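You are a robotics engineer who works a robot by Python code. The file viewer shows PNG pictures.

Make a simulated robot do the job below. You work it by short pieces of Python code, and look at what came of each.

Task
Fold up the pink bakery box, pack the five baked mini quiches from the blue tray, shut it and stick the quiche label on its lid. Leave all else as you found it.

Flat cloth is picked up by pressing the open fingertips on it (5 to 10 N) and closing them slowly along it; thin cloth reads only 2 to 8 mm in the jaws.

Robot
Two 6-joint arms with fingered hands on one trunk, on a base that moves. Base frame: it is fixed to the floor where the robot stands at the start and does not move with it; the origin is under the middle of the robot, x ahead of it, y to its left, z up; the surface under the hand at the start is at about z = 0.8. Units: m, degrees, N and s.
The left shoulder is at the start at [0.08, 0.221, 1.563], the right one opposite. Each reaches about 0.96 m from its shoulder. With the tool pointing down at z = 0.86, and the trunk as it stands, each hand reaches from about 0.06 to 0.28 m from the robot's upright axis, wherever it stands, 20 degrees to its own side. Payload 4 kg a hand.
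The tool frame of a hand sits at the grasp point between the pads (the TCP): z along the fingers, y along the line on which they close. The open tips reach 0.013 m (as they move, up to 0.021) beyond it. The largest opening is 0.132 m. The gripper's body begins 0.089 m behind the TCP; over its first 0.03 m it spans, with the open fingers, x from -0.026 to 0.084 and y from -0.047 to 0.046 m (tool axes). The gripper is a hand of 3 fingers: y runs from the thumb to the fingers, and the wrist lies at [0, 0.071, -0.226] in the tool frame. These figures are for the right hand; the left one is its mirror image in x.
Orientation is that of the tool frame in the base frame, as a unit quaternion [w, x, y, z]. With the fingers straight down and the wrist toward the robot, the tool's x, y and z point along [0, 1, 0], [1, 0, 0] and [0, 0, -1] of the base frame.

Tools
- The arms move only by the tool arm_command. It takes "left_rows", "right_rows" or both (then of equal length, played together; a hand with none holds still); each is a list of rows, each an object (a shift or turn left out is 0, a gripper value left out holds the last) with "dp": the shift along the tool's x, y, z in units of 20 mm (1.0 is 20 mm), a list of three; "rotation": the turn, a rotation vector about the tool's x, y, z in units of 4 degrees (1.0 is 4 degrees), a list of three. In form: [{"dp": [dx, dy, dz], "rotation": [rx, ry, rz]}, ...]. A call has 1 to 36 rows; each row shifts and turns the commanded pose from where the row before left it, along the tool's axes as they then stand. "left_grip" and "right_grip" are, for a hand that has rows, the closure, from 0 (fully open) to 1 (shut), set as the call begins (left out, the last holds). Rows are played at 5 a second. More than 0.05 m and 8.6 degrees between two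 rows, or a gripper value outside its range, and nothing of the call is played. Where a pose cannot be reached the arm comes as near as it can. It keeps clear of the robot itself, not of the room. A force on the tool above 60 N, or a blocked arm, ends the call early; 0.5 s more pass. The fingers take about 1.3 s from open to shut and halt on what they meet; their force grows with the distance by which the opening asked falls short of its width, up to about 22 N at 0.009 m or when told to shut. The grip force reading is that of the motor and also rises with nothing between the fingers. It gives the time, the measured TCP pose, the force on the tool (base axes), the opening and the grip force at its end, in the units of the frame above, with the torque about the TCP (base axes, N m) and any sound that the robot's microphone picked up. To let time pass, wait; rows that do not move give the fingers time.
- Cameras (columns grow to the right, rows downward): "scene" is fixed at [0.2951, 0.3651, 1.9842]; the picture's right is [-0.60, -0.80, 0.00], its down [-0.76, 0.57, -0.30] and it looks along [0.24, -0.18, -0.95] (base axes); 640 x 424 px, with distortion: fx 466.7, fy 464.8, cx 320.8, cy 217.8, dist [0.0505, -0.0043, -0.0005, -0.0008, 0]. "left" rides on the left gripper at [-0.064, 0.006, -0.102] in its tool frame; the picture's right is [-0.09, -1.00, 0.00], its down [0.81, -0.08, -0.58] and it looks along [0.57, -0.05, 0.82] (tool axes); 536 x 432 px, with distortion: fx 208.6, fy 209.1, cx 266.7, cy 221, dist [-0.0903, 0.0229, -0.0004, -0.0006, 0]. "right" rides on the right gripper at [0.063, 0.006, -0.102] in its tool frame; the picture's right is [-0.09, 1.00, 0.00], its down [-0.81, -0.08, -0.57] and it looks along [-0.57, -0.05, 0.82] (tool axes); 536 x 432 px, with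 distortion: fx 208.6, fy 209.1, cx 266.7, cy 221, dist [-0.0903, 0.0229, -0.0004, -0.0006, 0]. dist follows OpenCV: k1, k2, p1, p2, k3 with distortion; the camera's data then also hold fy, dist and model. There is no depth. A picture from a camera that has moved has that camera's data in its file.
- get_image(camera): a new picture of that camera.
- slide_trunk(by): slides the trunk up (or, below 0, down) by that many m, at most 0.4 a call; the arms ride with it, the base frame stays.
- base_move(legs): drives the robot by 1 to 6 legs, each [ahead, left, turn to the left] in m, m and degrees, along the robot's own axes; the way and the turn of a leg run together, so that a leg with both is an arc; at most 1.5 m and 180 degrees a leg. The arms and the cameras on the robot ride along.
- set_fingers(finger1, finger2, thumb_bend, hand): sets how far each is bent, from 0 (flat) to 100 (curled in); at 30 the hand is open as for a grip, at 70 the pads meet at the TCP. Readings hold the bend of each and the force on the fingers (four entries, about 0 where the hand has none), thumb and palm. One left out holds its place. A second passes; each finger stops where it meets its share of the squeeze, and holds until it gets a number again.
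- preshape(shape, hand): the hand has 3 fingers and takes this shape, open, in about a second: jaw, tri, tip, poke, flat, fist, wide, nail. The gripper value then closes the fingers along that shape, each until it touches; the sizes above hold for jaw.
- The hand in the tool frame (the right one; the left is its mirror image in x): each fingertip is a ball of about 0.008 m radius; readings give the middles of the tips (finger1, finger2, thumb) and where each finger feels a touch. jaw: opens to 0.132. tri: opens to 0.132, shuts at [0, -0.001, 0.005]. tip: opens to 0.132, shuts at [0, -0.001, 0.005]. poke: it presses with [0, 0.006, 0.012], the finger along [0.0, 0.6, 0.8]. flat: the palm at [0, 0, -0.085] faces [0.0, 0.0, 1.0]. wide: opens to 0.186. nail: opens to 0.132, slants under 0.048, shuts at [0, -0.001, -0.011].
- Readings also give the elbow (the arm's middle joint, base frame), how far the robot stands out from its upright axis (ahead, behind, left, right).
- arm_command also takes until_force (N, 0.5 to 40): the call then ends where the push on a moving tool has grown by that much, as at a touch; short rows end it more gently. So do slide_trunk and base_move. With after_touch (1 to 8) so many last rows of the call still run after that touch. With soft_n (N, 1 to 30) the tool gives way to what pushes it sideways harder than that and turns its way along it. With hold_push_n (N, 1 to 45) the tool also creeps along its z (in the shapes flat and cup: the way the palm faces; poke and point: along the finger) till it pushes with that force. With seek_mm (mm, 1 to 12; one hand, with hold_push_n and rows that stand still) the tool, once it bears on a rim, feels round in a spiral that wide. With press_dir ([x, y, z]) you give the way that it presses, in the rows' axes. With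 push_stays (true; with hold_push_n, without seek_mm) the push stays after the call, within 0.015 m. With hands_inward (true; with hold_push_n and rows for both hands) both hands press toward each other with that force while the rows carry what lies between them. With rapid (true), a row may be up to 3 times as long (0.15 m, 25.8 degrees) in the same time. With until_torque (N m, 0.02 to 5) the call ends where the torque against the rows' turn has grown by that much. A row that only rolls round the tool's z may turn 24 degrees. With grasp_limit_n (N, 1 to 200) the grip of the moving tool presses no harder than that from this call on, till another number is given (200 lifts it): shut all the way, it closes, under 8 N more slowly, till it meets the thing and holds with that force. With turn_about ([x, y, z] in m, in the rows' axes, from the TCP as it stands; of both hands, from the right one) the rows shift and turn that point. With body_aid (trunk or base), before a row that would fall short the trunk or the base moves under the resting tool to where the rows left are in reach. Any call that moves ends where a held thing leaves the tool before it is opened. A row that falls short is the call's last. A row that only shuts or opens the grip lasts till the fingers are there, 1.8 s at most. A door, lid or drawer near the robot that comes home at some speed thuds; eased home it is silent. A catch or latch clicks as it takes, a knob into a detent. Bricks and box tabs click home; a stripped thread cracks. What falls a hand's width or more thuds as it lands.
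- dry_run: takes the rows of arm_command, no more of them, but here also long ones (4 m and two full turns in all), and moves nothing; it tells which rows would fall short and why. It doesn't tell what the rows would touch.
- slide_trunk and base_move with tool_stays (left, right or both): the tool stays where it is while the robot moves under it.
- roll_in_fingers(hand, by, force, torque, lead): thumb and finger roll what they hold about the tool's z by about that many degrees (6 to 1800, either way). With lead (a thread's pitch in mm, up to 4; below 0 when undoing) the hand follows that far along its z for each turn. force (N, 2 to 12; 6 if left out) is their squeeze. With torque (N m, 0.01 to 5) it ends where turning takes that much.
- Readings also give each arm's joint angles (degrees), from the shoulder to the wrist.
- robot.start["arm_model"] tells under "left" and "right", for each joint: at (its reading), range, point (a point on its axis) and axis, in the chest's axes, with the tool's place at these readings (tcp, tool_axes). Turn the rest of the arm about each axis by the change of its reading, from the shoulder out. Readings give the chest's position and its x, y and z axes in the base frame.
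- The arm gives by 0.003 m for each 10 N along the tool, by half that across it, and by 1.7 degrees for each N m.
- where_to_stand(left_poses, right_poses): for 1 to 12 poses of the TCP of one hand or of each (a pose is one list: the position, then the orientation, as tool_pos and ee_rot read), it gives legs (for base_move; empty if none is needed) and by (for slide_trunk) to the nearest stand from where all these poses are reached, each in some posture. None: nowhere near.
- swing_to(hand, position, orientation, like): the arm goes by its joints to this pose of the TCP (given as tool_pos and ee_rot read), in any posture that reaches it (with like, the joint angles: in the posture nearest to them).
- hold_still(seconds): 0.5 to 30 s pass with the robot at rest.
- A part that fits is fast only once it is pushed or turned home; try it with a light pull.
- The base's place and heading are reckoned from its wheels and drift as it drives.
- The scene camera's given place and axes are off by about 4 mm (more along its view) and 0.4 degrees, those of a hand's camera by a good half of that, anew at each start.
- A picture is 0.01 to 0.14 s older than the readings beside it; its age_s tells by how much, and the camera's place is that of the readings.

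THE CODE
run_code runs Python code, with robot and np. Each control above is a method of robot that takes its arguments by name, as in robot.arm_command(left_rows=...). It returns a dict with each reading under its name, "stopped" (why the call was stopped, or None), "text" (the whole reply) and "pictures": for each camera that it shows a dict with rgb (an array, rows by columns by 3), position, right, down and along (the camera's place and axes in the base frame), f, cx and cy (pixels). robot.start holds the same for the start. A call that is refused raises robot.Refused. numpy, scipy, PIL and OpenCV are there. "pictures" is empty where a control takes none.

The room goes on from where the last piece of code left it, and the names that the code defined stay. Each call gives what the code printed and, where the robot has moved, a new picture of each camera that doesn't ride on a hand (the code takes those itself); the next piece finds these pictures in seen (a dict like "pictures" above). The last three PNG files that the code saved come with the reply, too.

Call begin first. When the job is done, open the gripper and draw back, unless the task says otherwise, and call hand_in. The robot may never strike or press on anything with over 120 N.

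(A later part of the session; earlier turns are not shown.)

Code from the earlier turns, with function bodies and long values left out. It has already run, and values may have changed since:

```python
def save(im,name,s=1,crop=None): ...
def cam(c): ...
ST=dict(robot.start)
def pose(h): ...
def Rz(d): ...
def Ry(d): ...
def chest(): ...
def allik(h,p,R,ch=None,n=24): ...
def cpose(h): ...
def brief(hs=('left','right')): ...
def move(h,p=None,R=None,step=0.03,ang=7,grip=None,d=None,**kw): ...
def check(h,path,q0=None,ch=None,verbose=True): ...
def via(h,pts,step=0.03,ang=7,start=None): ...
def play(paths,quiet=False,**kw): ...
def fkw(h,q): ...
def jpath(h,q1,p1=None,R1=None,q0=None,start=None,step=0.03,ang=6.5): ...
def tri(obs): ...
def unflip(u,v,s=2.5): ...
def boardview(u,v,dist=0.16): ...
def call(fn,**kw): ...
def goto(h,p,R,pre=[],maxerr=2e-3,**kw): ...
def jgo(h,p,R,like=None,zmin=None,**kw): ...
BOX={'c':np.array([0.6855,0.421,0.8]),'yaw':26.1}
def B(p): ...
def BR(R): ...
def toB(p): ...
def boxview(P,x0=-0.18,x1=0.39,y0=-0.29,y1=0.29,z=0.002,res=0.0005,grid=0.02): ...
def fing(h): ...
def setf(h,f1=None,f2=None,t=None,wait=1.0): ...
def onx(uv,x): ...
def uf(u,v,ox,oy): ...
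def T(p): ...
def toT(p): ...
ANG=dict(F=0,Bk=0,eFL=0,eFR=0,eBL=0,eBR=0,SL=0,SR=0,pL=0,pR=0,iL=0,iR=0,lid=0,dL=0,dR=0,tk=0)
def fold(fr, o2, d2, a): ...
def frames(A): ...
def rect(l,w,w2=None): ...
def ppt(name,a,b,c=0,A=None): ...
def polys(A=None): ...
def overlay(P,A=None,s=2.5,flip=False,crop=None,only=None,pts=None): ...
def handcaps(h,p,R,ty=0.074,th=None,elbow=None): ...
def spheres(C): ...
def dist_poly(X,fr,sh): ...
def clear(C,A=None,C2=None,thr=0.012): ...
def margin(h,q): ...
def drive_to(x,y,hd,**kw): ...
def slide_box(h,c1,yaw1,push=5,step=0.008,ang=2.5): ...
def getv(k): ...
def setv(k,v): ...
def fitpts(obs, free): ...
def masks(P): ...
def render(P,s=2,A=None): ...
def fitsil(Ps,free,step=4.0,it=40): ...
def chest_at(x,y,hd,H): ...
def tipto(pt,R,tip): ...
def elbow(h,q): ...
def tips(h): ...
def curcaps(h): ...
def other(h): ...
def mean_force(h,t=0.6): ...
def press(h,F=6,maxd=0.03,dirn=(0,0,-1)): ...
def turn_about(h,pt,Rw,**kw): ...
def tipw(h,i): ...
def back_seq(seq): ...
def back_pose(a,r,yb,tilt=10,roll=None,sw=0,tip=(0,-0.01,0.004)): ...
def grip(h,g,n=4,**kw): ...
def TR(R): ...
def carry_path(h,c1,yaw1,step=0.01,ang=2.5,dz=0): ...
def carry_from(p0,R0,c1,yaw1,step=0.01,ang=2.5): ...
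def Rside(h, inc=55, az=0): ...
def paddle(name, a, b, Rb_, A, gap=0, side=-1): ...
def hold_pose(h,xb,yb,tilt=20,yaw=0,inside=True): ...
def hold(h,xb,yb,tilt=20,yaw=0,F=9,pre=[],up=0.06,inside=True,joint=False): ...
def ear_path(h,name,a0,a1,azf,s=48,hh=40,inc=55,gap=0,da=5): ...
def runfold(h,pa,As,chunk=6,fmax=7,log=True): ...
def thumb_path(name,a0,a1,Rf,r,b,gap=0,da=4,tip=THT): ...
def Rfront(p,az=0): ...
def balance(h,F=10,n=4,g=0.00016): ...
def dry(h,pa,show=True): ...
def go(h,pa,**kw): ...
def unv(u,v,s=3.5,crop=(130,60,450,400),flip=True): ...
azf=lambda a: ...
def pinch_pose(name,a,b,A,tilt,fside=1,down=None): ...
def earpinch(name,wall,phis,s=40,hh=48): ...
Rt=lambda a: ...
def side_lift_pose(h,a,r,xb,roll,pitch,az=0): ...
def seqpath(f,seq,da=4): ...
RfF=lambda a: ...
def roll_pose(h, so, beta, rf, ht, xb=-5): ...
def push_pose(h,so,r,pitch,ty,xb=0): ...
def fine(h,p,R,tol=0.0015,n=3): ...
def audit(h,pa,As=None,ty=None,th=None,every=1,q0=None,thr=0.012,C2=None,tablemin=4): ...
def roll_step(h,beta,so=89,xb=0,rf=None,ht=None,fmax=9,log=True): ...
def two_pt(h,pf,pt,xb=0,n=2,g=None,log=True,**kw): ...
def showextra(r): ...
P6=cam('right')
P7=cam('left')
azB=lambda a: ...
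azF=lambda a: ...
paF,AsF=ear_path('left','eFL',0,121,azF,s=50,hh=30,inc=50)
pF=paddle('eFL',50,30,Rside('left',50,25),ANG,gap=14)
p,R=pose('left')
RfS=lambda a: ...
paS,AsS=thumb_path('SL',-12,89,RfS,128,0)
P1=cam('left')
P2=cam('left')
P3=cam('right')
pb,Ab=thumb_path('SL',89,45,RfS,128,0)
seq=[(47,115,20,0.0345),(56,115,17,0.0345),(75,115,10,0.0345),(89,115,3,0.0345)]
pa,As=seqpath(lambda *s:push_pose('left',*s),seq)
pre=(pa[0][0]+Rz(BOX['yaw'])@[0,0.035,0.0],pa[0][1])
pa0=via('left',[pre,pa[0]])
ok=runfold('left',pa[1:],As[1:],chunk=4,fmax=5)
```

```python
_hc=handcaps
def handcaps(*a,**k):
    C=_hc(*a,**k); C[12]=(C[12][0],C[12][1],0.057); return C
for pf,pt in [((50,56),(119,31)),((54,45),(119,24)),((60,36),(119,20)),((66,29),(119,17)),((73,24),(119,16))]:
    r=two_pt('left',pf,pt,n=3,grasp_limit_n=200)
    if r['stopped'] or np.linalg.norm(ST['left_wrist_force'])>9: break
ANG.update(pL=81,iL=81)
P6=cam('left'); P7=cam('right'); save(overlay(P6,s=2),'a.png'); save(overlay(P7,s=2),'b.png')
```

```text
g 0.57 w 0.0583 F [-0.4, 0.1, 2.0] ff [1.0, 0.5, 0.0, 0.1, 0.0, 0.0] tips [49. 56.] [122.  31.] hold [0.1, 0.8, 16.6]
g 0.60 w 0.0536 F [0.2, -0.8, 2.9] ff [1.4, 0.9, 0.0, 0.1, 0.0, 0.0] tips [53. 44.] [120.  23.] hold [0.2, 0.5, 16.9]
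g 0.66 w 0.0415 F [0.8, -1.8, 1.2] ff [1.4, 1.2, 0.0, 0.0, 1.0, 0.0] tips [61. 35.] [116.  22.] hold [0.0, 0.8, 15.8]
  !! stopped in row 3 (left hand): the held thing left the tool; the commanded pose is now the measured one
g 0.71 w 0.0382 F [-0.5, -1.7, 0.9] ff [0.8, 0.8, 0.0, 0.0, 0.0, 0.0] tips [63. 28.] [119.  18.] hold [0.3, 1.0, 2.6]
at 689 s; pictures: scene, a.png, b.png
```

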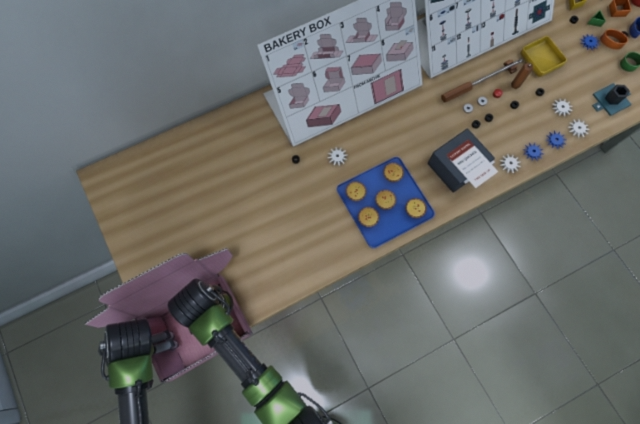

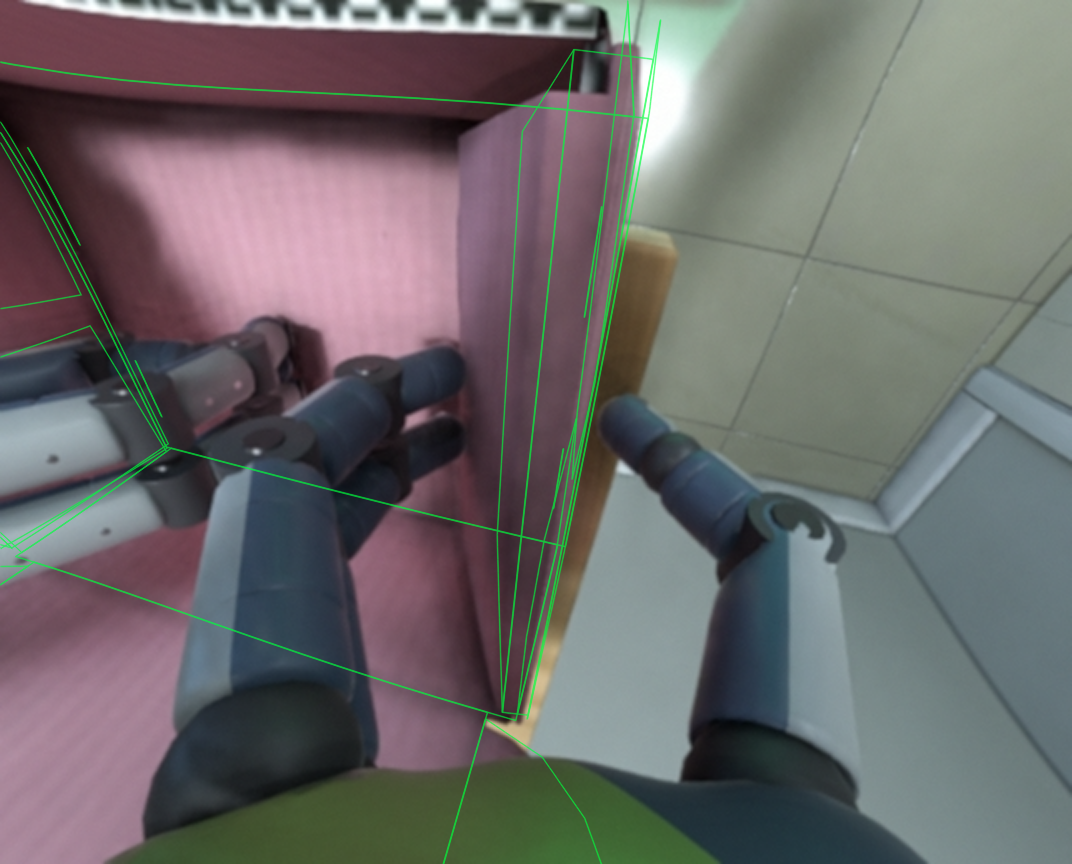

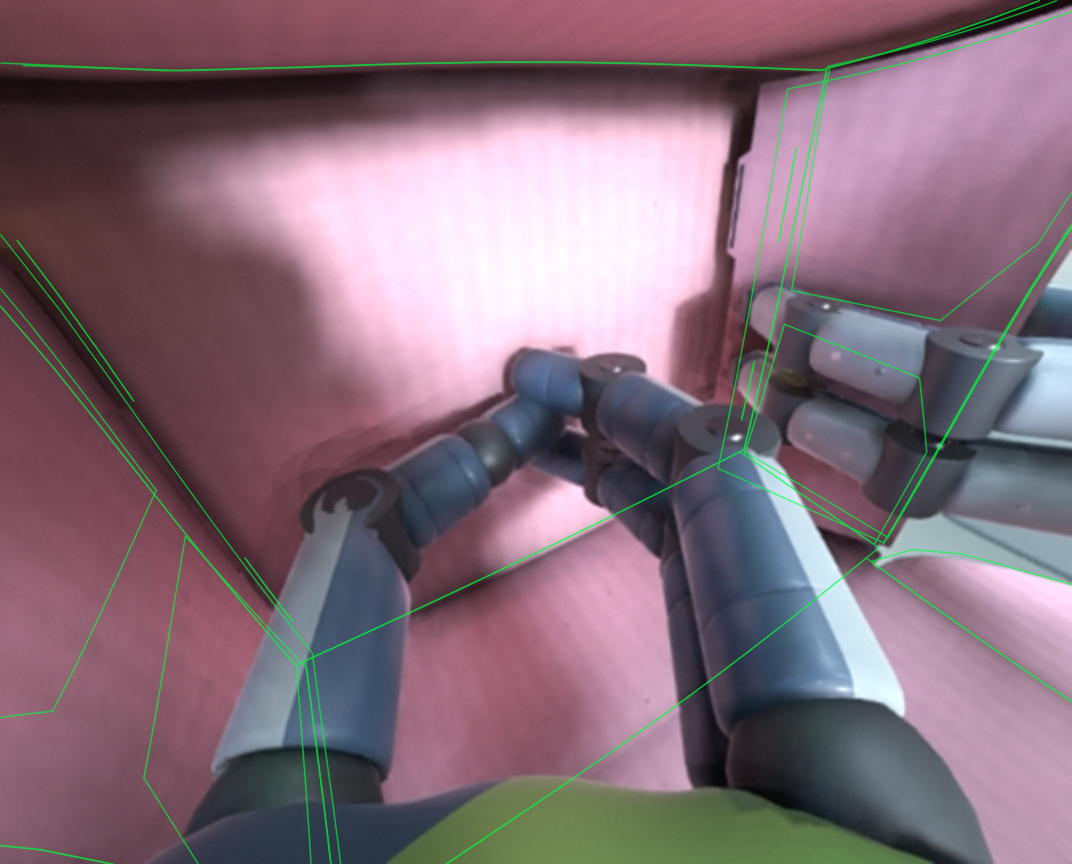

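```python
press('right',16,maxd=0.006)
for pf,pt in [((68,25),(116.5,17)),((73,22),(116.5,16)),((77,22),(116.5,16.5)),((81,22),(116.5,17)),((85,22),(116.5,17)),((89,22),(116.5,17.5)),((92,22),(116.5,18))]:
    r=two_pt('left',pf,pt,n=3)
    if r['stopped'] or np.linalg.norm(ST['left_wrist_force'])>12 or 'click' in r['text']: break
mean_force('left'); fing('left')
ANG.update(pL=90,iL=90)
P6=cam('left'); P7=cam('right'); save(P6['rgb'],'a.png',2); save(overlay(P7,s=2),'b.png')
```

```text
!! stopped in row 3 (right hand): the force on the tool changed by as much as was asked; the commanded pose now lies on the row's line, as far along as the tool got
t=695.3 stop=None
 R p=[0.5484, 0.547, 0.8136] F=[-3.6, -0.1, 15.7] w=0.0000 gf=21.8 q=[-13, 25, 0, 72, -12, -99, -80]
 B: [ 0.0056 -0.0137  0.0136] [0.0, 0.1, 0.0, 0.0, 0.0, 0.0]
g 0.75 w 0.0316 F [-0.9, 3.6, 0.3] ff [0.6, 0.6, 0.0, 0.1, 3.8, 0.0] tips [72. 24.] [119.  18.] hold [-2.4, 0.3, 15.6]
Traceback (most recent call last):
  File "code86", line 4, in <module>
    r=two_pt('left',pf,pt,n=3)
  File "code75", line 8, in two_pt
    if ('other' in c and c['other'][2]<4) or ('table' in c and c['table'][1]<4): raise RuntimeError(str(c))
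                                                                                 ^^^^^^^^^^^^^^^^^^^^^^^^^^
RuntimeError: {'base': ('thtip', 8), 'eFL': ('thtip', 1), 'eBL': ('thtip', 4), 'SL': ('thtip', -2), 'iL': ('f1tip', 2), 'table': ('thtip', 8), 'other': ('wrist', 'wrist', 1)}
at 697 s; pictures: scene
```

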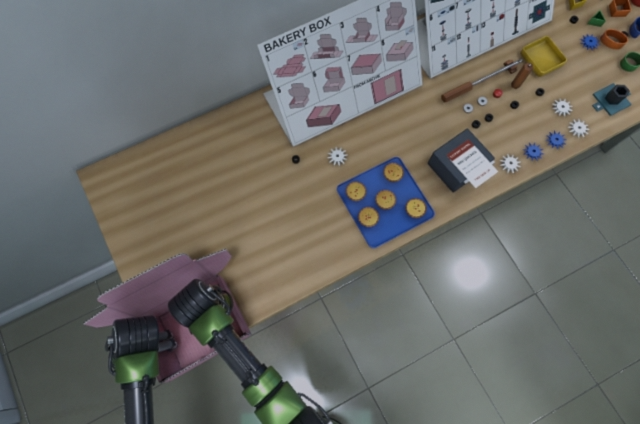

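```python
for pf,pt in [((74,24),(117.5,15.5)),((78,23.5),(117.5,16)),((82,23),(117.5,16.5)),((86,23),(117.5,17)),((90,23),(117.5,17.5)),((92.5,23),(117.5,18))]:
    r=two_pt('left',pf,pt,n=3)
    if r['stopped'] or np.linalg.norm(ST['left_wrist_force'])>12 or 'click' in r['text']: break
mean_force('left'); fing('left')
ANG.update(pL=90,iL=90)
P6=cam('left'); P7=cam('right'); save(P6['rgb'],'a.png',2); save(overlay(P7,s=2),'b.png')
```

```text
g 0.79 w 0.0291 F [-1.0, 4.1, 1.8] ff [0.9, 0.8, 0.0, 0.1, 6.0, 0.1] tips [75. 24.] [116.  17.] hold [-2.1, -0.2, 15.5]
g 0.82 w 0.0268 F [0.4, 0.7, 2.5] ff [3.6, 3.4, 0.0, 0.1, 7.2, 0.1] tips [77. 22.] [117.  16.] hold [-1.7, 0.4, 14.8]
g 0.85 w 0.0257 F [3.2, -3.8, -0.7] ff [6.8, 7.3, 0.1, 0.1, 10.0, 0.0] tips [79. 22.] [117.  16.] hold [-3.5, 0.4, 15.8]
g 0.88 w 0.0239 F [3.1, -7.1, -0.5] ff [10.6, 10.2, 0.0, 0.1, 14.1, 0.0] tips [82. 22.] [118.  18.] hold [-3.7, 2.4, 17.0]
g 0.91 w 0.0223 F [1.4, -8.9, 0.3] ff [10.1, 10.0, 0.0, 0.0, 11.5, 0.0] tips [85. 23.] [119.  19.] hold [-3.4, 4.4, 16.2]
g 0.93 w 0.0215 F [-3.1, -6.3, 0.3] ff [9.2, 9.1, 0.1, 0.0, 12.0, 0.0] tips [88. 23.] [122.  19.] hold [-0.3, 3.8, 16.0]
left jaw [66.0, 66.0, 65.0] [[-0.0121, 0.0161, 0.0048], [0.0123, 0.0163, 0.0039], [-0.0004, -0.0137, 0.0018]] forces [8.7, 8.1, 0.0, 0.0, 11.8, 0.1] w 0.0211
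at 705 s; pictures: scene, a.png, b.png
```

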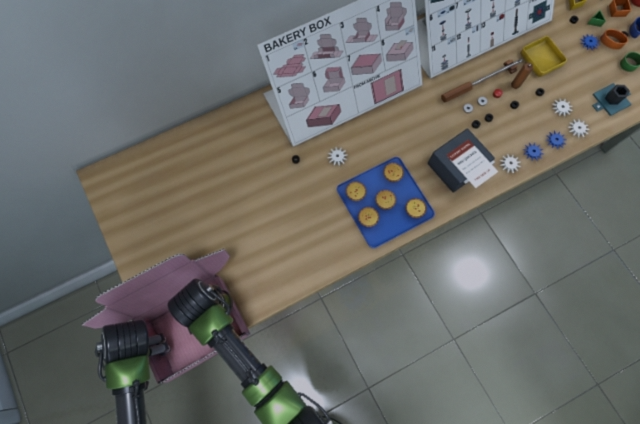

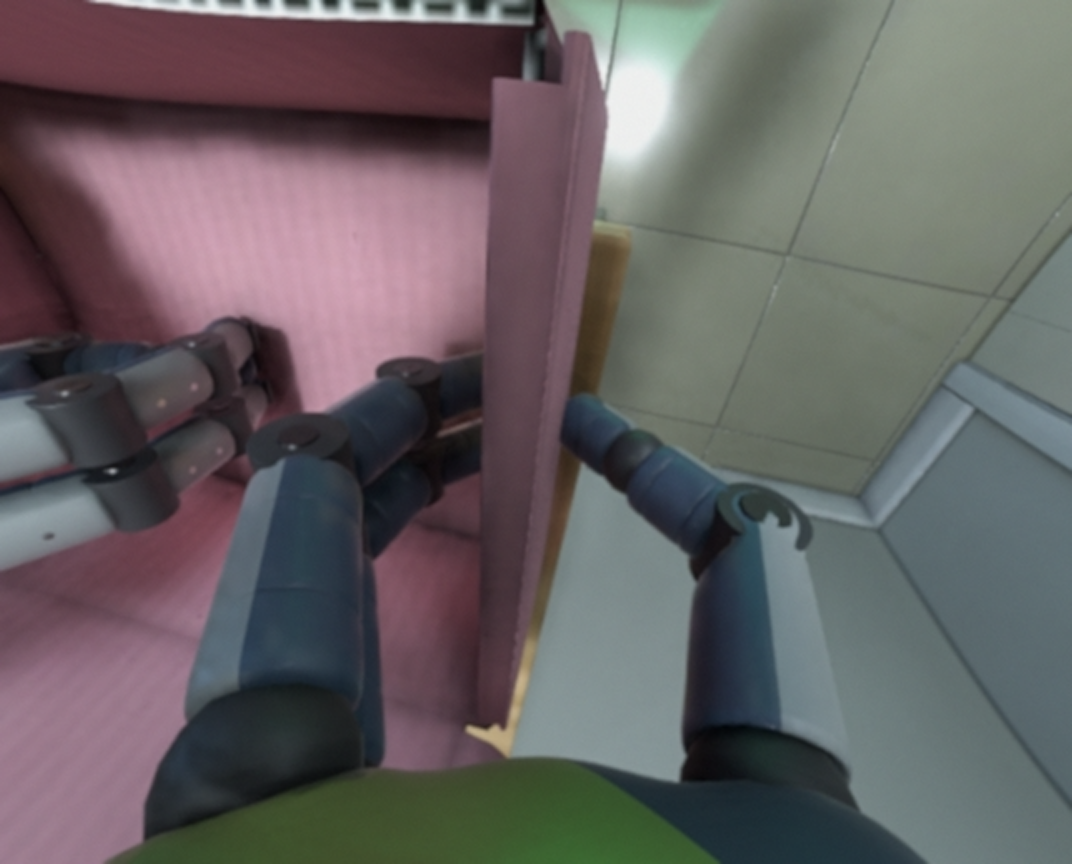

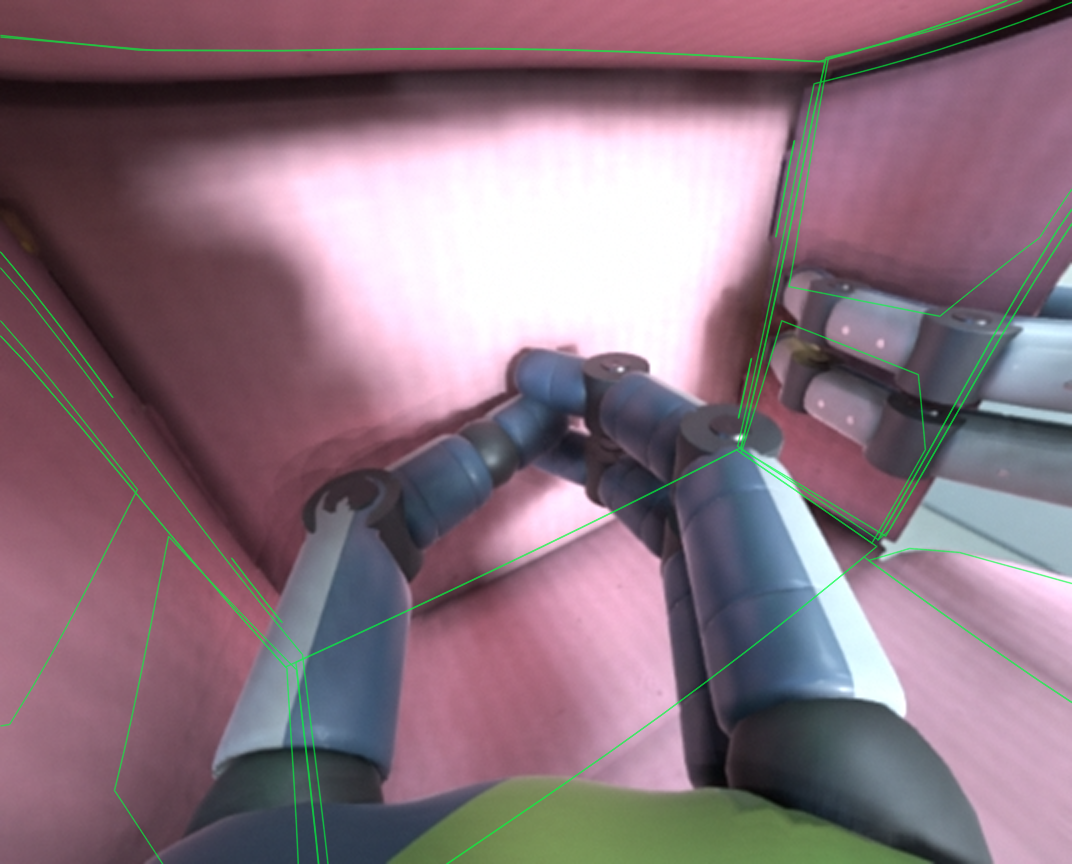

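```python
for pf,pt in [((92,24.5),(121,18)),((94,25),(121,17.5)),((95,24),(121,18.5))]:
    r=two_pt('left',pf,pt,n=6,g=1.0); fing('left')
    if r['stopped'] or 'click' in r['text']: break
    t=ST['left_fingertips']
    if t[0][1]-t[2][1]<0.0225: break
P6=cam('left'); P7=cam('right'); save(P6['rgb'],'a.png',2); save(overlay(P7,s=2),'b.png')
```

```text
g 1.00 w 0.0126 F [-0.2, -0.5, -1.8] ff [7.6, 7.6, 0.1, 0.1, 14.3, 0.0] tips [99. 23.] [120.  20.] hold [0.5, 2.0, 16.7]
left jaw [70.0, 70.0, 67.0] [[-0.0119, 0.0098, 0.0034], [0.0124, 0.0096, 0.003], [-0.0002, -0.0114, 0.0021]] forces [7.6, 7.6, 0.1, 0.1, 14.3, 0.0] w 0.0126
at 708 s; pictures: scene, a.png, b.png
```

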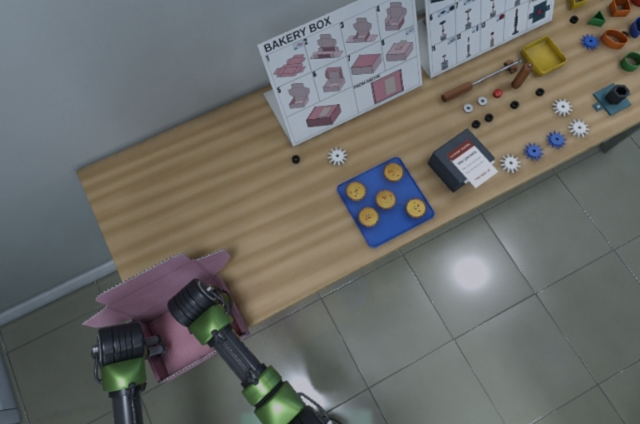

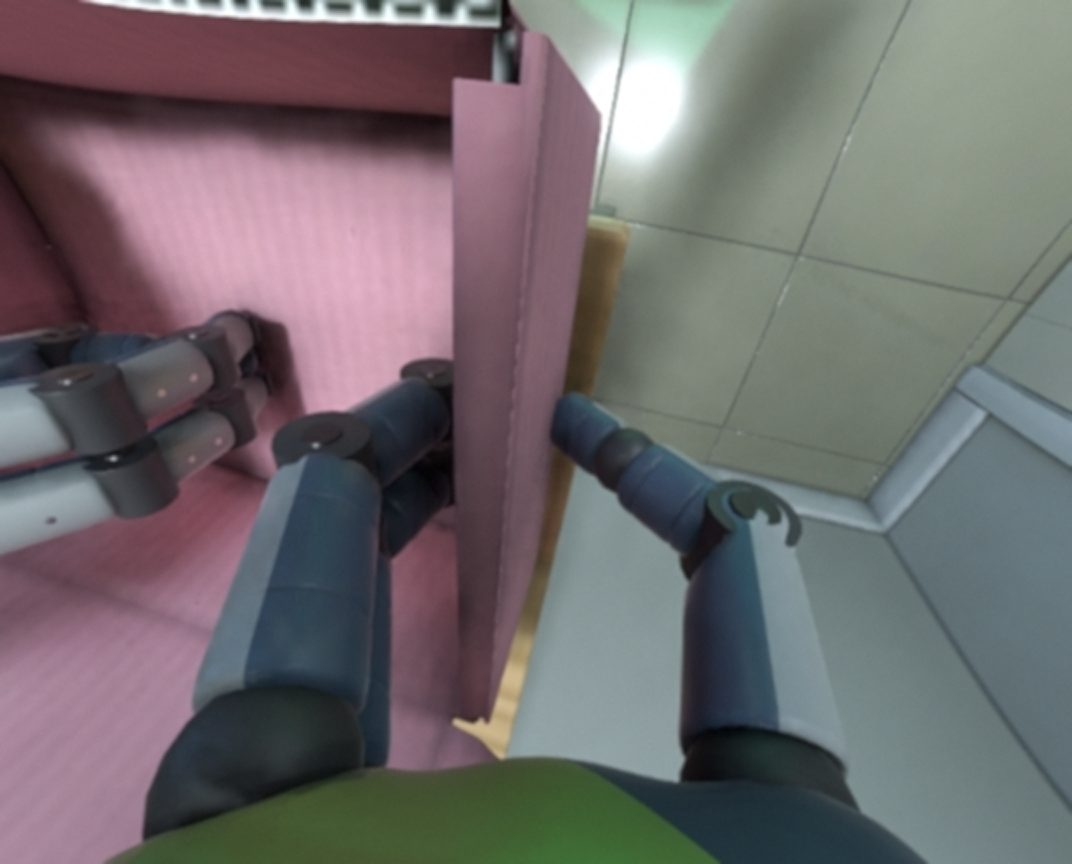

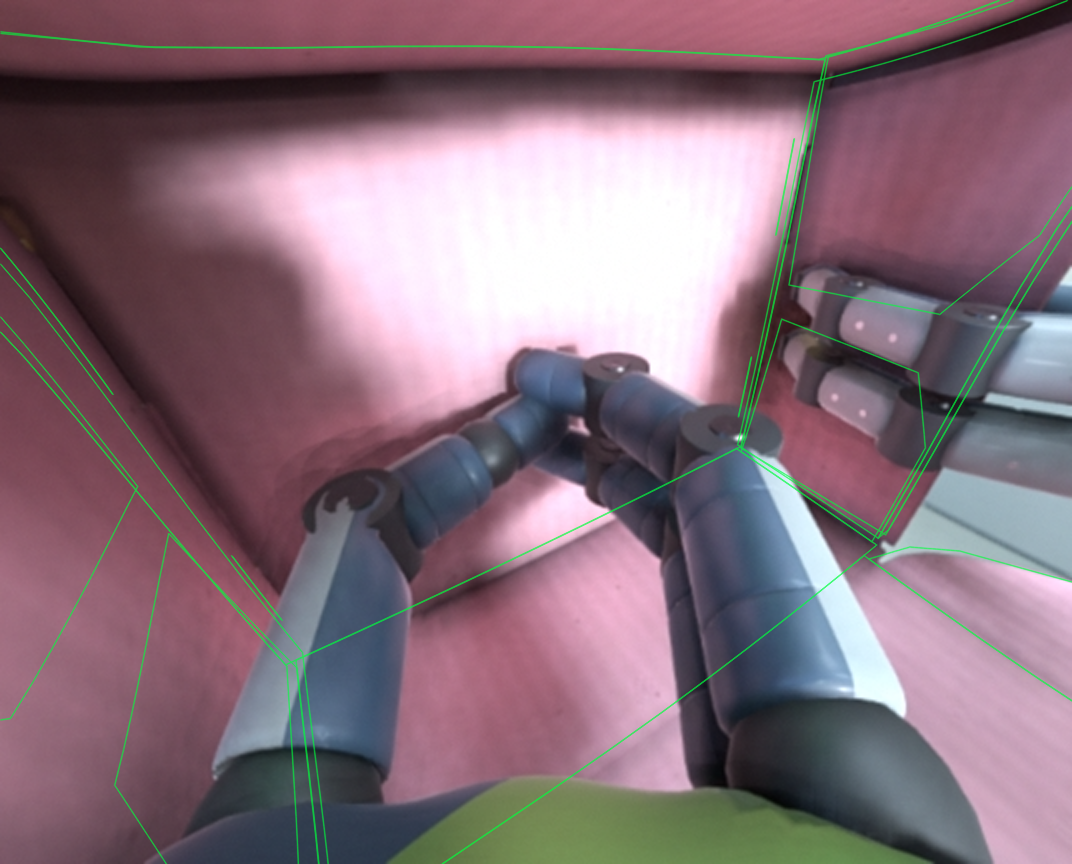

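```python
import inspect
h='left'
r=move(h,d=[0,0,-0.003],step=0.001)
print(r.get('heard'))
for g in (0.93,0.9,0.87,0.83,0.75):
    r=grip(h,g,n=4); print(g,r.get('heard'))
PL=cam('left'); PR=cam('right')
save(PL['rgb'],'l.png',2); save(PR['rgb'],'r.png',2)
```

```text
t=708.5 stop=None
 L p=[0.5597, 0.6693, 0.8248] F=[-0.2, -1.1, 0.0] w=0.0125 gf=22.2 q=[-18, 26, 0, 73, -27, -107, -77]
None
  !! heard: click, click
t=709.9 stop=None
 L p=[0.5599, 0.6695, 0.8249] F=[-0.2, 1.0, 0.9] w=0.0112 gf=5.4 q=[-18, 26, 0, 73, -27, -107, -77]
left jaw [69.0, 69.0, 67.0] [[-0.0118, 0.0111, 0.0042], [0.0121, 0.0108, 0.0042], [-0.0002, -0.0121, 0.0027]] forces [2.1, 1.9, 0.1, 0.1, 4.1, 0.1] w 0.0112
0.93 click, click
t=710.9 stop=None
 L p=[0.5601, 0.6696, 0.8247] F=[0.5, 0.7, 0.2] w=0.0130 gf=0.0 q=[-18, 26, 0, 73, -27, -107, -77]
left jaw [68.0, 68.0, 66.0] [[-0.0122, 0.0131, 0.0035], [0.0119, 0.0119, 0.004], [0.0004, -0.0139, 0.0031]] forces [0.2, 0.1, 0.1, 0.1, 0.6, 0.1] w 0.013
0.9 None
  !! heard: click, click
t=712.1 stop=None
 L p=[0.5601, 0.6695, 0.8246] F=[-0.3, 0.2, -0.6] w=0.0168 gf=0.1 q=[-18, 26, 0, 73, -27, -106, -77]
left jaw [65.0, 65.0, 65.0] [[-0.0122, 0.0164, 0.005], [0.0114, 0.0156, 0.0054], [0.0002, -0.0175, 0.0039]] forces [0.0, 0.1, 0.1, 0.1, 0.0, 0.0] w 0.0168
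0.87 click, click
t=713.3 stop=None
 L p=[0.5601, 0.6695, 0.8246] F=[0.7, 0.9, 0.2] w=0.0222 gf=0.1 q=[-18, 26, 0, 73, -27, -106, -77]
left jaw [63.0, 63.0, 63.0] [[-0.0117, 0.0189, 0.0048], [0.0113, 0.0187, 0.0052], [-0.0005, -0.0203, 0.004]] forces [0.0, 0.0, 0.1, 0.1, 0.1, 0.1] w 0.0222
0.83 None
t=714.7 stop=None
 L p=[0.5601, 0.6695, 0.8246] F=[0.2, -0.1, -0.6] w=0.0319 gf=0.1 q=[-18, 26, 0, 73, -27, -106, -77]
left jaw [60.0, 60.0, 60.0] [[-0.0117, 0.0238, 0.0054], [0.0112, 0.0237, 0.0048], [-0.0006, -0.0263, 0.0042]] forces [0.1, 0.0, 0.1, 0.0, 0.0, 0.1] w 0.0319
0.75 None
at 715 s; pictures: scene, l.png, r.png
```

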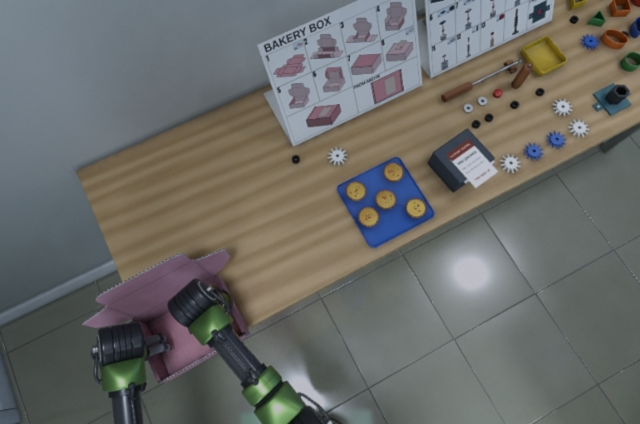

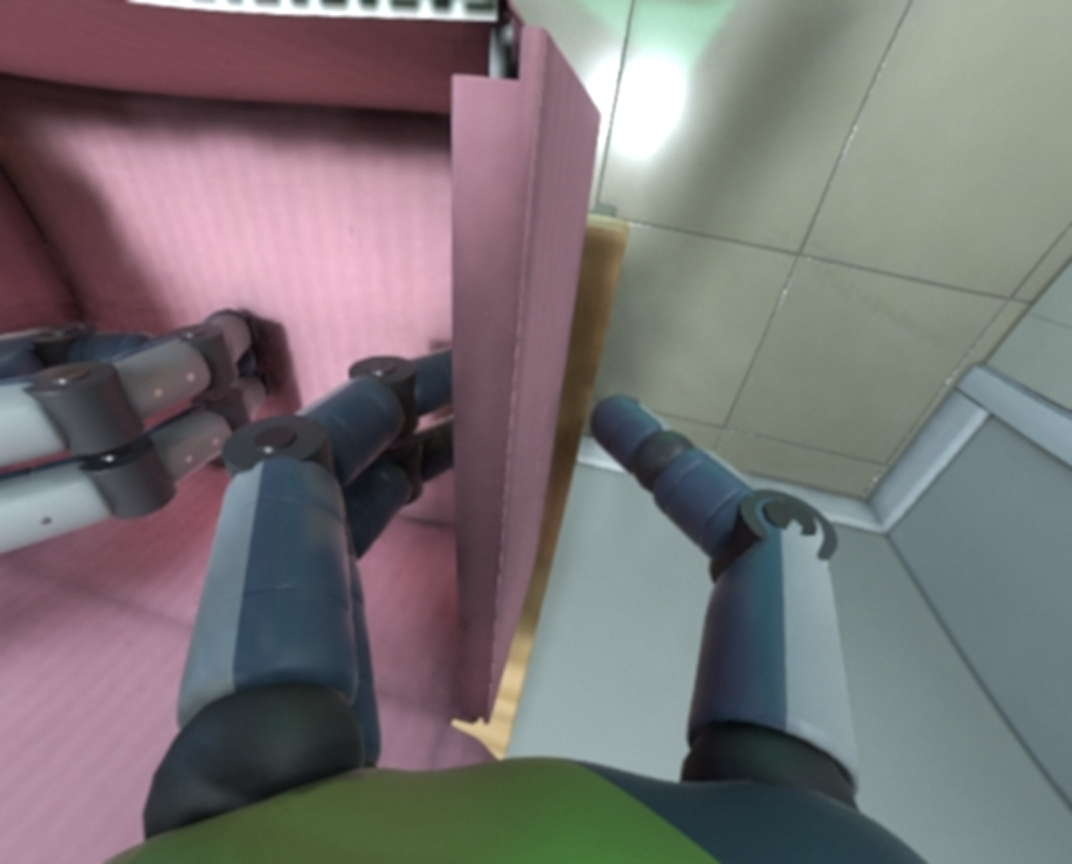

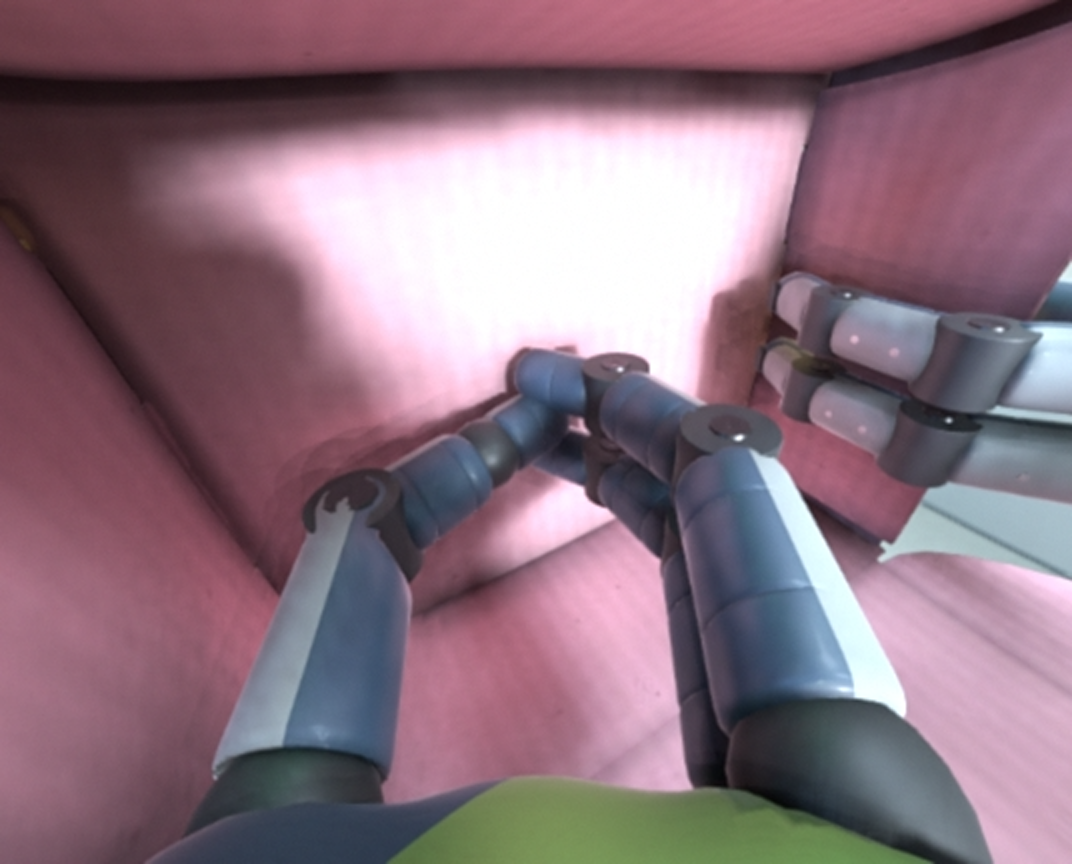

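```python
h='right'; p,R=pose(h)
pa=via(h,[(p+[0,0,0.012],R),(B([-0.02,-0.06,0.10]),R),(B([-0.06,-0.12,0.17]),R)],step=0.02)
print(audit(h,pa))
go(h,pa)
PR=cam('right'); save(overlay(PR,s=2,flip=True),'r.png')
```

```text
check right err 0.0736 margin 0.0 [  -2.   20.    0.  107.  -14. -115.  -98.]
   1 {'pR': ('tha', 11), 'iR': ('tha', 11)}
   2 {'pR': ('tha', 7), 'iR': ('tha', 7)}
False
DRY: right hand would fall short: row 8, 9, 10, 11, 12 (row 8: joint 5 at its end (1 is at the shoulder); short by 0.016 m and 0.0 degrees; the last pose is in reach with the trunk moved by 0.1 m; with body_aid the robot looks for a place from which the rows are in reach)
Traceback (most recent call last):
  File "code92", line 4, in <module>
    go(h,pa)
    ~~^^^^^^
  File "code52", line 8, in go
    if not dry(h,pa): raise RuntimeError('dry run fails')
                      ^^^^^^^^^^^^^^^^^^^^^^^^^^^^^^^^^^^
RuntimeError: dry run fails
at 715 s; pictures: scene
```

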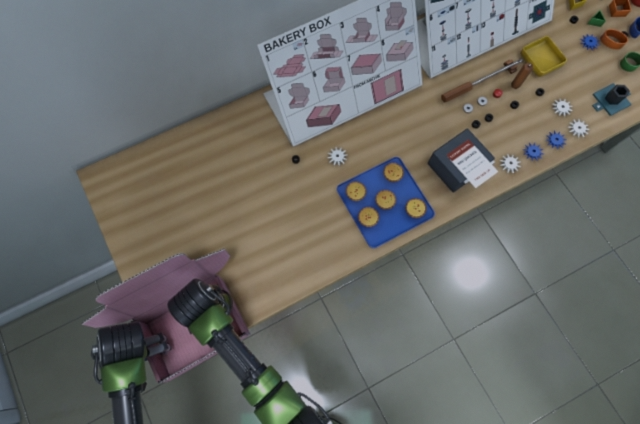

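```python
h='right'; p,R=pose(h)
print(np.round(R,2))
R2=BR(Ry(-25)@BR(np.eye(3)).T@R)
pa=via(h,[(p+[0,0,0.012],R),(B([-0.0,-0.03,0.09]),R),(B([-0.04,-0.08,0.15]),R2)],step=0.02)
print(audit(h,pa))
go(h,pa)
PR=cam('right'); save(overlay(PR,s=2,flip=True),'r.png')
```

```text
[[-0.99  0.11  0.06]
 [ 0.12  0.87  0.47]
 [-0.01  0.48 -0.88]]
check right err 0.0001 margin 4.3 [  -8.    7.    0.  117.  -15. -100.  -86.]
True
t=717.3 stop=None
 R p=[0.4914, 0.4868, 0.9447] F=[1.0, -1.1, -0.2] w=0.0000 gf=22.2 q=[-8, 6, 0, 118, -15, -100, -86]
at 717 s; pictures: scene, r.png
```

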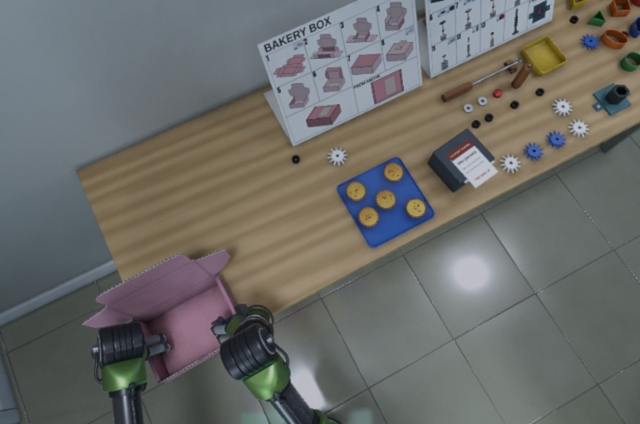

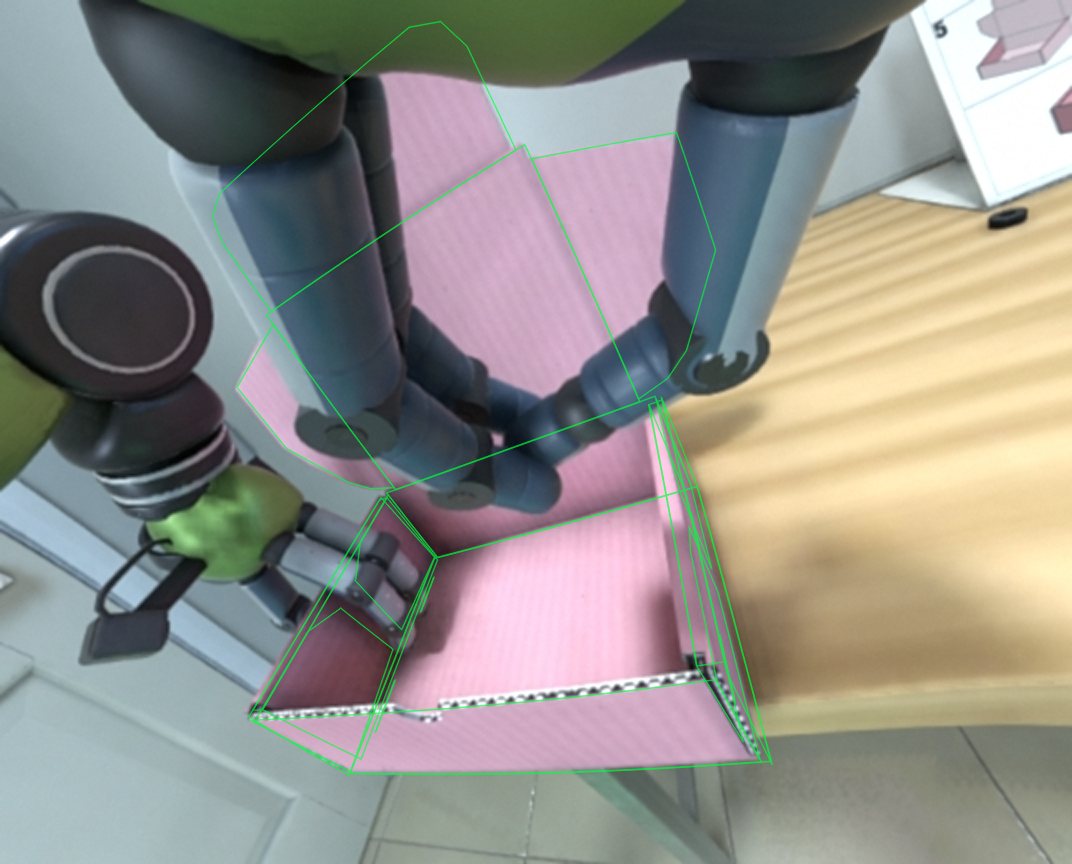

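```python
h='left'; p,R=pose(h); print(toB(p), np.round(BR(np.eye(3)).T@R,2))
move(h,d=[0,0,0.028],step=0.01)
grip(h,0.84,n=3,grasp_limit_n=7)
r=grip(h,1.0,n=14,grasp_limit_n=7)
print(r.get('heard'), toB(pose(h)[0]))
PR=cam('right'); save(overlay(PR,s=2,flip=True),'r.png')
```

```text
[0.0015 0.1088 0.0243] [[ 1.    0.01  0.  ]
 [ 0.01 -0.98 -0.22]
 [-0.    0.22 -0.98]]
t=719.1 stop=None
 L p=[0.5596, 0.6706, 0.8522] F=[0.5, 0.3, 1.2] w=0.0319 gf=0.1 q=[-18, 26, 0, 77, -28, -111, -79]
t=720.0 stop=None
 L p=[0.5595, 0.6708, 0.8521] F=[0.0, 0.1, 0.2] w=0.0217 gf=0.1 q=[-18, 26, 0, 77, -28, -111, -79]
left jaw [64.0, 64.0, 64.0] [[-0.0121, 0.0192, 0.0053], [0.0118, 0.0183, 0.0043], [-0.0003, -0.0199, 0.0043]] forces [0.0, 0.0, 0.1, 0.0, 0.0, 0.0] w 0.0217
t=723.8 stop=None
 L p=[0.5597, 0.671, 0.8522] F=[0.0, -0.3, 0.5] w=0.0075 gf=6.9 q=[-18, 26, 0, 78, -28, -111, -79]
left jaw [68.0, 68.0, 68.0] [[-0.0122, 0.0108, 0.0049], [0.0125, 0.0117, 0.0047], [0.0003, -0.0122, 0.0037]] forces [2.9, 3.0, 0.1, 0.0, 5.9, 0.1] w 0.0075
None [0.0007 0.1107 0.0522]
at 724 s; pictures: scene, r.png
```

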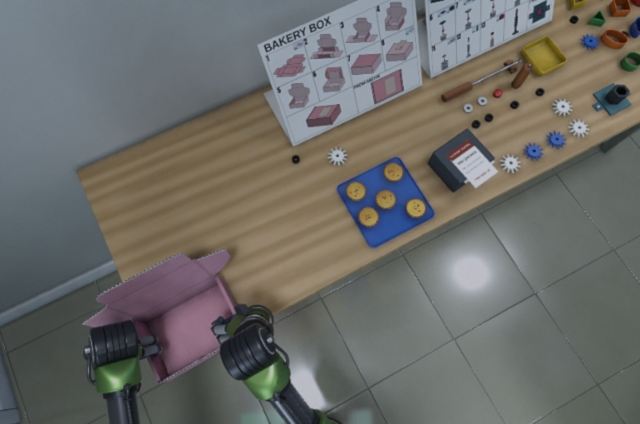

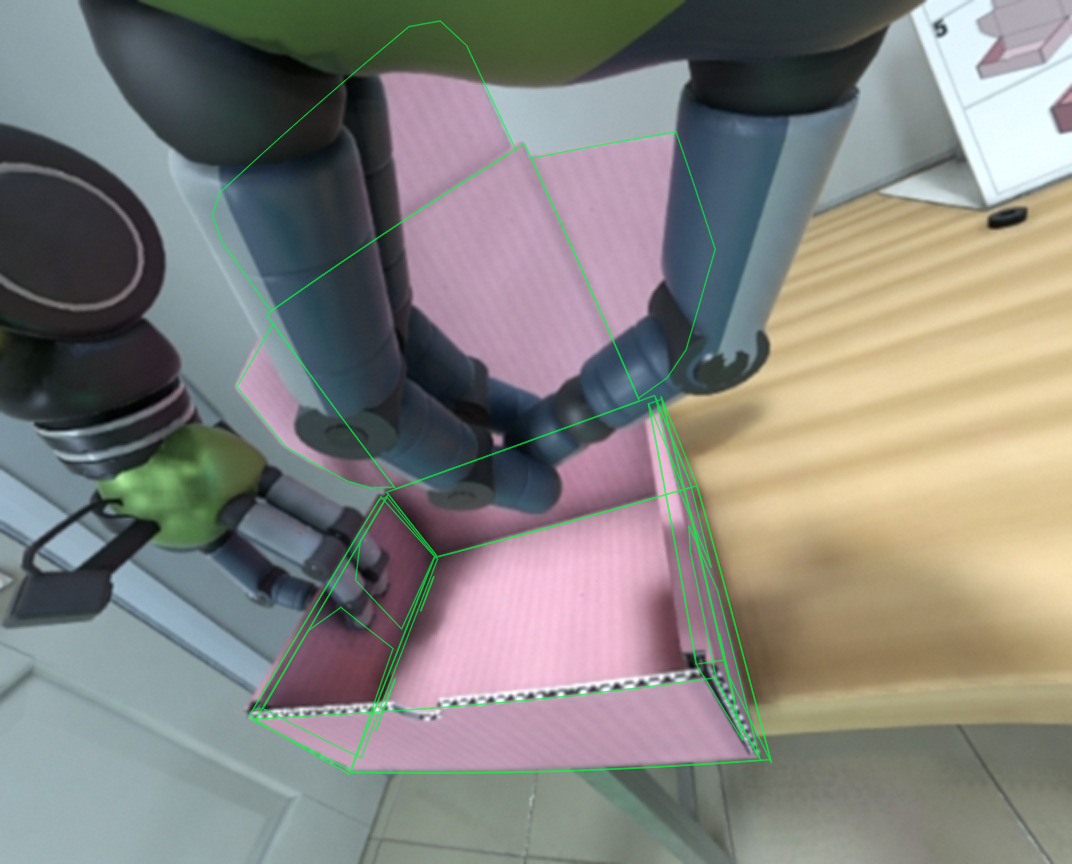

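```python
pb0=pose('left')[0].copy()
t=T([-0.48,-0.28,0]); print(t)
r=drive_to(t[0],t[1],-8.4)
print(r.get('heard'),ST['robot x, y, heading'])
brief(); fing('left')
BOX['c']=BOX['c']+np.r_[(pose('left')[0]-pb0)[:2],0]
print(BOX,toT(BOX['c']))
PR=cam('right'); save(overlay(PR,s=2,flip=True),'r.png')
```

```text
[-0.0059  0.4845  0.8   ]
t=726.3 stop=None
 L p=[0.5993, 0.4615, 0.8521] F=[-0.5, 0.0, -0.4] w=0.0066 gf=6.9 q=[-18, 26, 0, 78, -28, -111, -79]
 R p=[0.5295, 0.2774, 0.9449] F=[-0.1, -0.4, 0.0] w=0.0000 gf=22.4 q=[-8, 6, 0, 118, -15, -100, -86]
 base [-0.0023, 0.4745, -8.6] chest [0.0025, 0.4774, 1.3672]
None [-0.0023, 0.4745, -8.6]
t=726.3 stop=None
 L p=[0.5993, 0.4615, 0.8521] F=[-0.5, 0.0, -0.4] w=0.0066 gf=6.9 q=[-18, 26, 0, 78, -28, -111, -79]
 R p=[0.5295, 0.2774, 0.9449] F=[-0.1, -0.4, 0.0] w=0.0000 gf=22.4 q=[-8, 6, 0, 118, -15, -100, -86]
left jaw [68.0, 68.0, 68.0] [[-0.0122, 0.0108, 0.0049], [0.0125, 0.0117, 0.0047], [0.0003, -0.0122, 0.0037]] forces [2.7, 3.0, 0.0, 0.0, 5.7, 0.0] w 0.0066
{'c': array([0.5842, 0.3518, 0.8   ]), 'yaw': -7.459461476327653} [ 0.1236 -0.3188  0.    ]
at 726 s; pictures: scene, r.png
```

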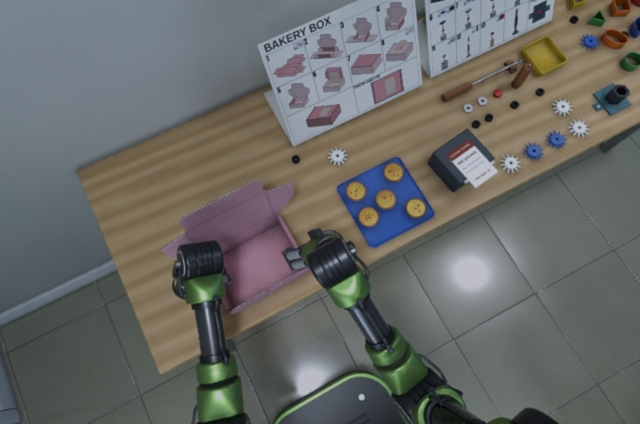

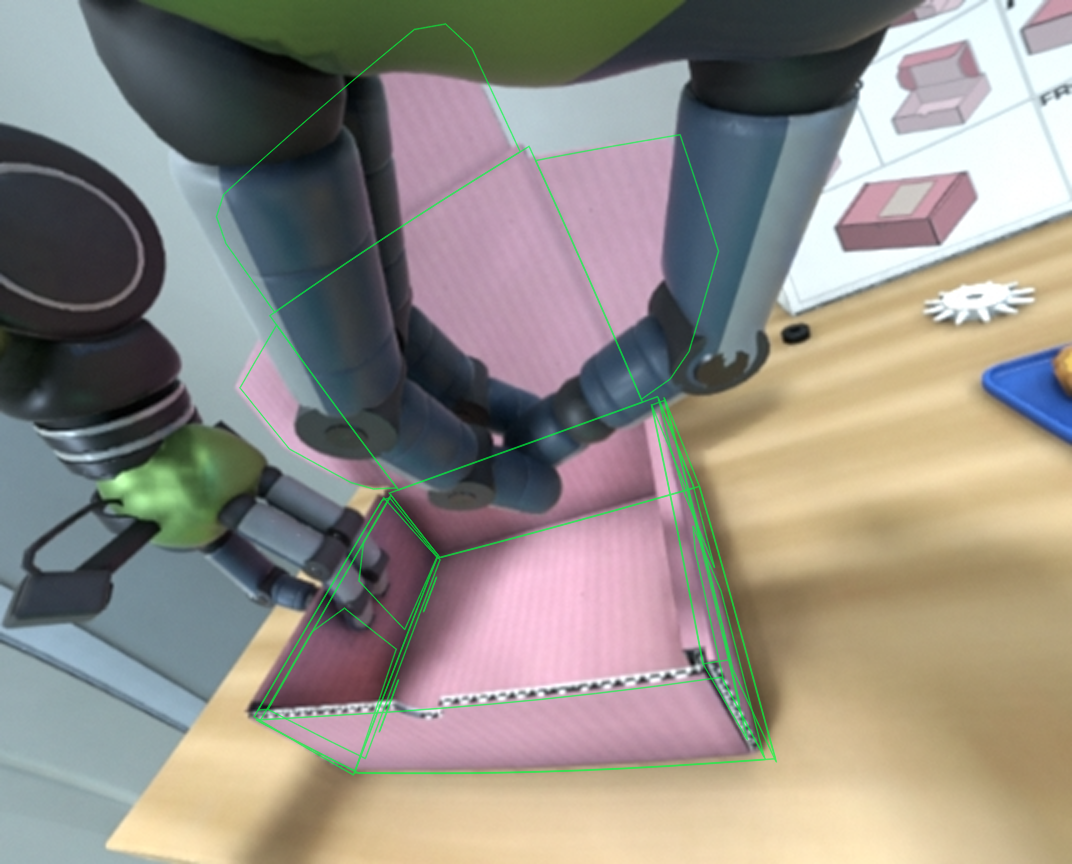

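```python
h='left'
for g in (0.9,0.82,0.72): r=grip(h,g,n=3,grasp_limit_n=200)
r=call('slide_trunk',by=0.09)
p,R=pose(h)
pa=via(h,[(p+BR(np.eye(3))@[-0.04,0.09,0.02],BR(Ry(-15)@BR(np.eye(3)).T@R))])
print(audit(h,pa)); go(h,pa)
h='right'
grip(h,0.0,n=4)
PR=cam('right'); save(overlay(PR,s=2,flip=True),'r.png')
PL=cam('left'); save(overlay(PL,s=2,flip=True),'l.png')
```

```text
t=727.4 stop=None
 L p=[0.5995, 0.4612, 0.8521] F=[0.7, -0.2, -0.7] w=0.0123 gf=0.0 q=[-18, 26, 0, 78, -28, -111, -79]
left jaw [66.0, 66.0, 66.0] [[-0.0123, 0.014, 0.0046], [0.0115, 0.0143, 0.0049], [0.0005, -0.0158, 0.0035]] forces [0.0, 0.1, 0.1, 0.0, 0.0, 0.0] w 0.0123
t=728.4 stop=None
 L p=[0.5995, 0.4612, 0.8521] F=[0.2, 0.2, 0.0] w=0.0238 gf=0.1 q=[-18, 26, 0, 78, -28, -111, -79]
left jaw [63.0, 63.0, 63.0] [[-0.0125, 0.0206, 0.0049], [0.0121, 0.0194, 0.0057], [-0.0004, -0.0212, 0.004]] forces [0.0, 0.1, 0.0, 0.1, 0.0, 0.0] w 0.0238
t=729.6 stop=None
 L p=[0.5995, 0.4612, 0.8521] F=[0.4, -0.7, -0.3] w=0.0365 gf=0.1 q=[-18, 26, 0, 78, -28, -111, -79]
left jaw [59.0, 59.0, 59.0] [[-0.012, 0.025, 0.005], [0.0117, 0.0261, 0.0051], [0.0, -0.0282, 0.0047]] forces [0.0, 0.1, 0.1, 0.0, 0.0, 0.0] w 0.0365
t=731.2 stop=None
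 L p=[0.6, 0.4617, 0.9405] F=[-0.3, -0.5, 0.0] w=0.0365 gf=0.0 q=[-18, 26, 0, 77, -28, -111, -79]
 R p=[0.5303, 0.2785, 1.0332] F=[0.4, 0.2, -0.6] w=0.0000 gf=21.6 q=[-8, 6, 0, 118, -15, -100, -86]
 base [-0.0023, 0.4745, -8.6] chest [0.0022, 0.4763, 1.4564]
check left err 0.0000 margin 6.1 [ -10.    8.    0.  104.  -30. -102.  -84.]
True
t=732.4 stop=None
 L p=[0.5721, 0.5529, 0.9649] F=[0.4, 0.3, 0.9] w=0.0365 gf=0.0 q=[-11, 9, 0, 105, -31, -104, -84]
t=734.0 stop=None
 R p=[0.53, 0.2786, 1.035] F=[0.4, -0.1, 0.2] w=0.1318 gf=0.1 q=[-8, 6, 0, 118, -15, -100, -86]
right jaw [30.0, 30.0, 30.0] [[0.012, 0.0736, 0.0057], [-0.0117, 0.0744, 0.0055], [-0.0006, -0.075, 0.0039]] forces [0.0, 0.1, 0.0, 0.0, 0.0, 0.0] w 0.1318
at 734 s; pictures: scene, r.png, l.png
```

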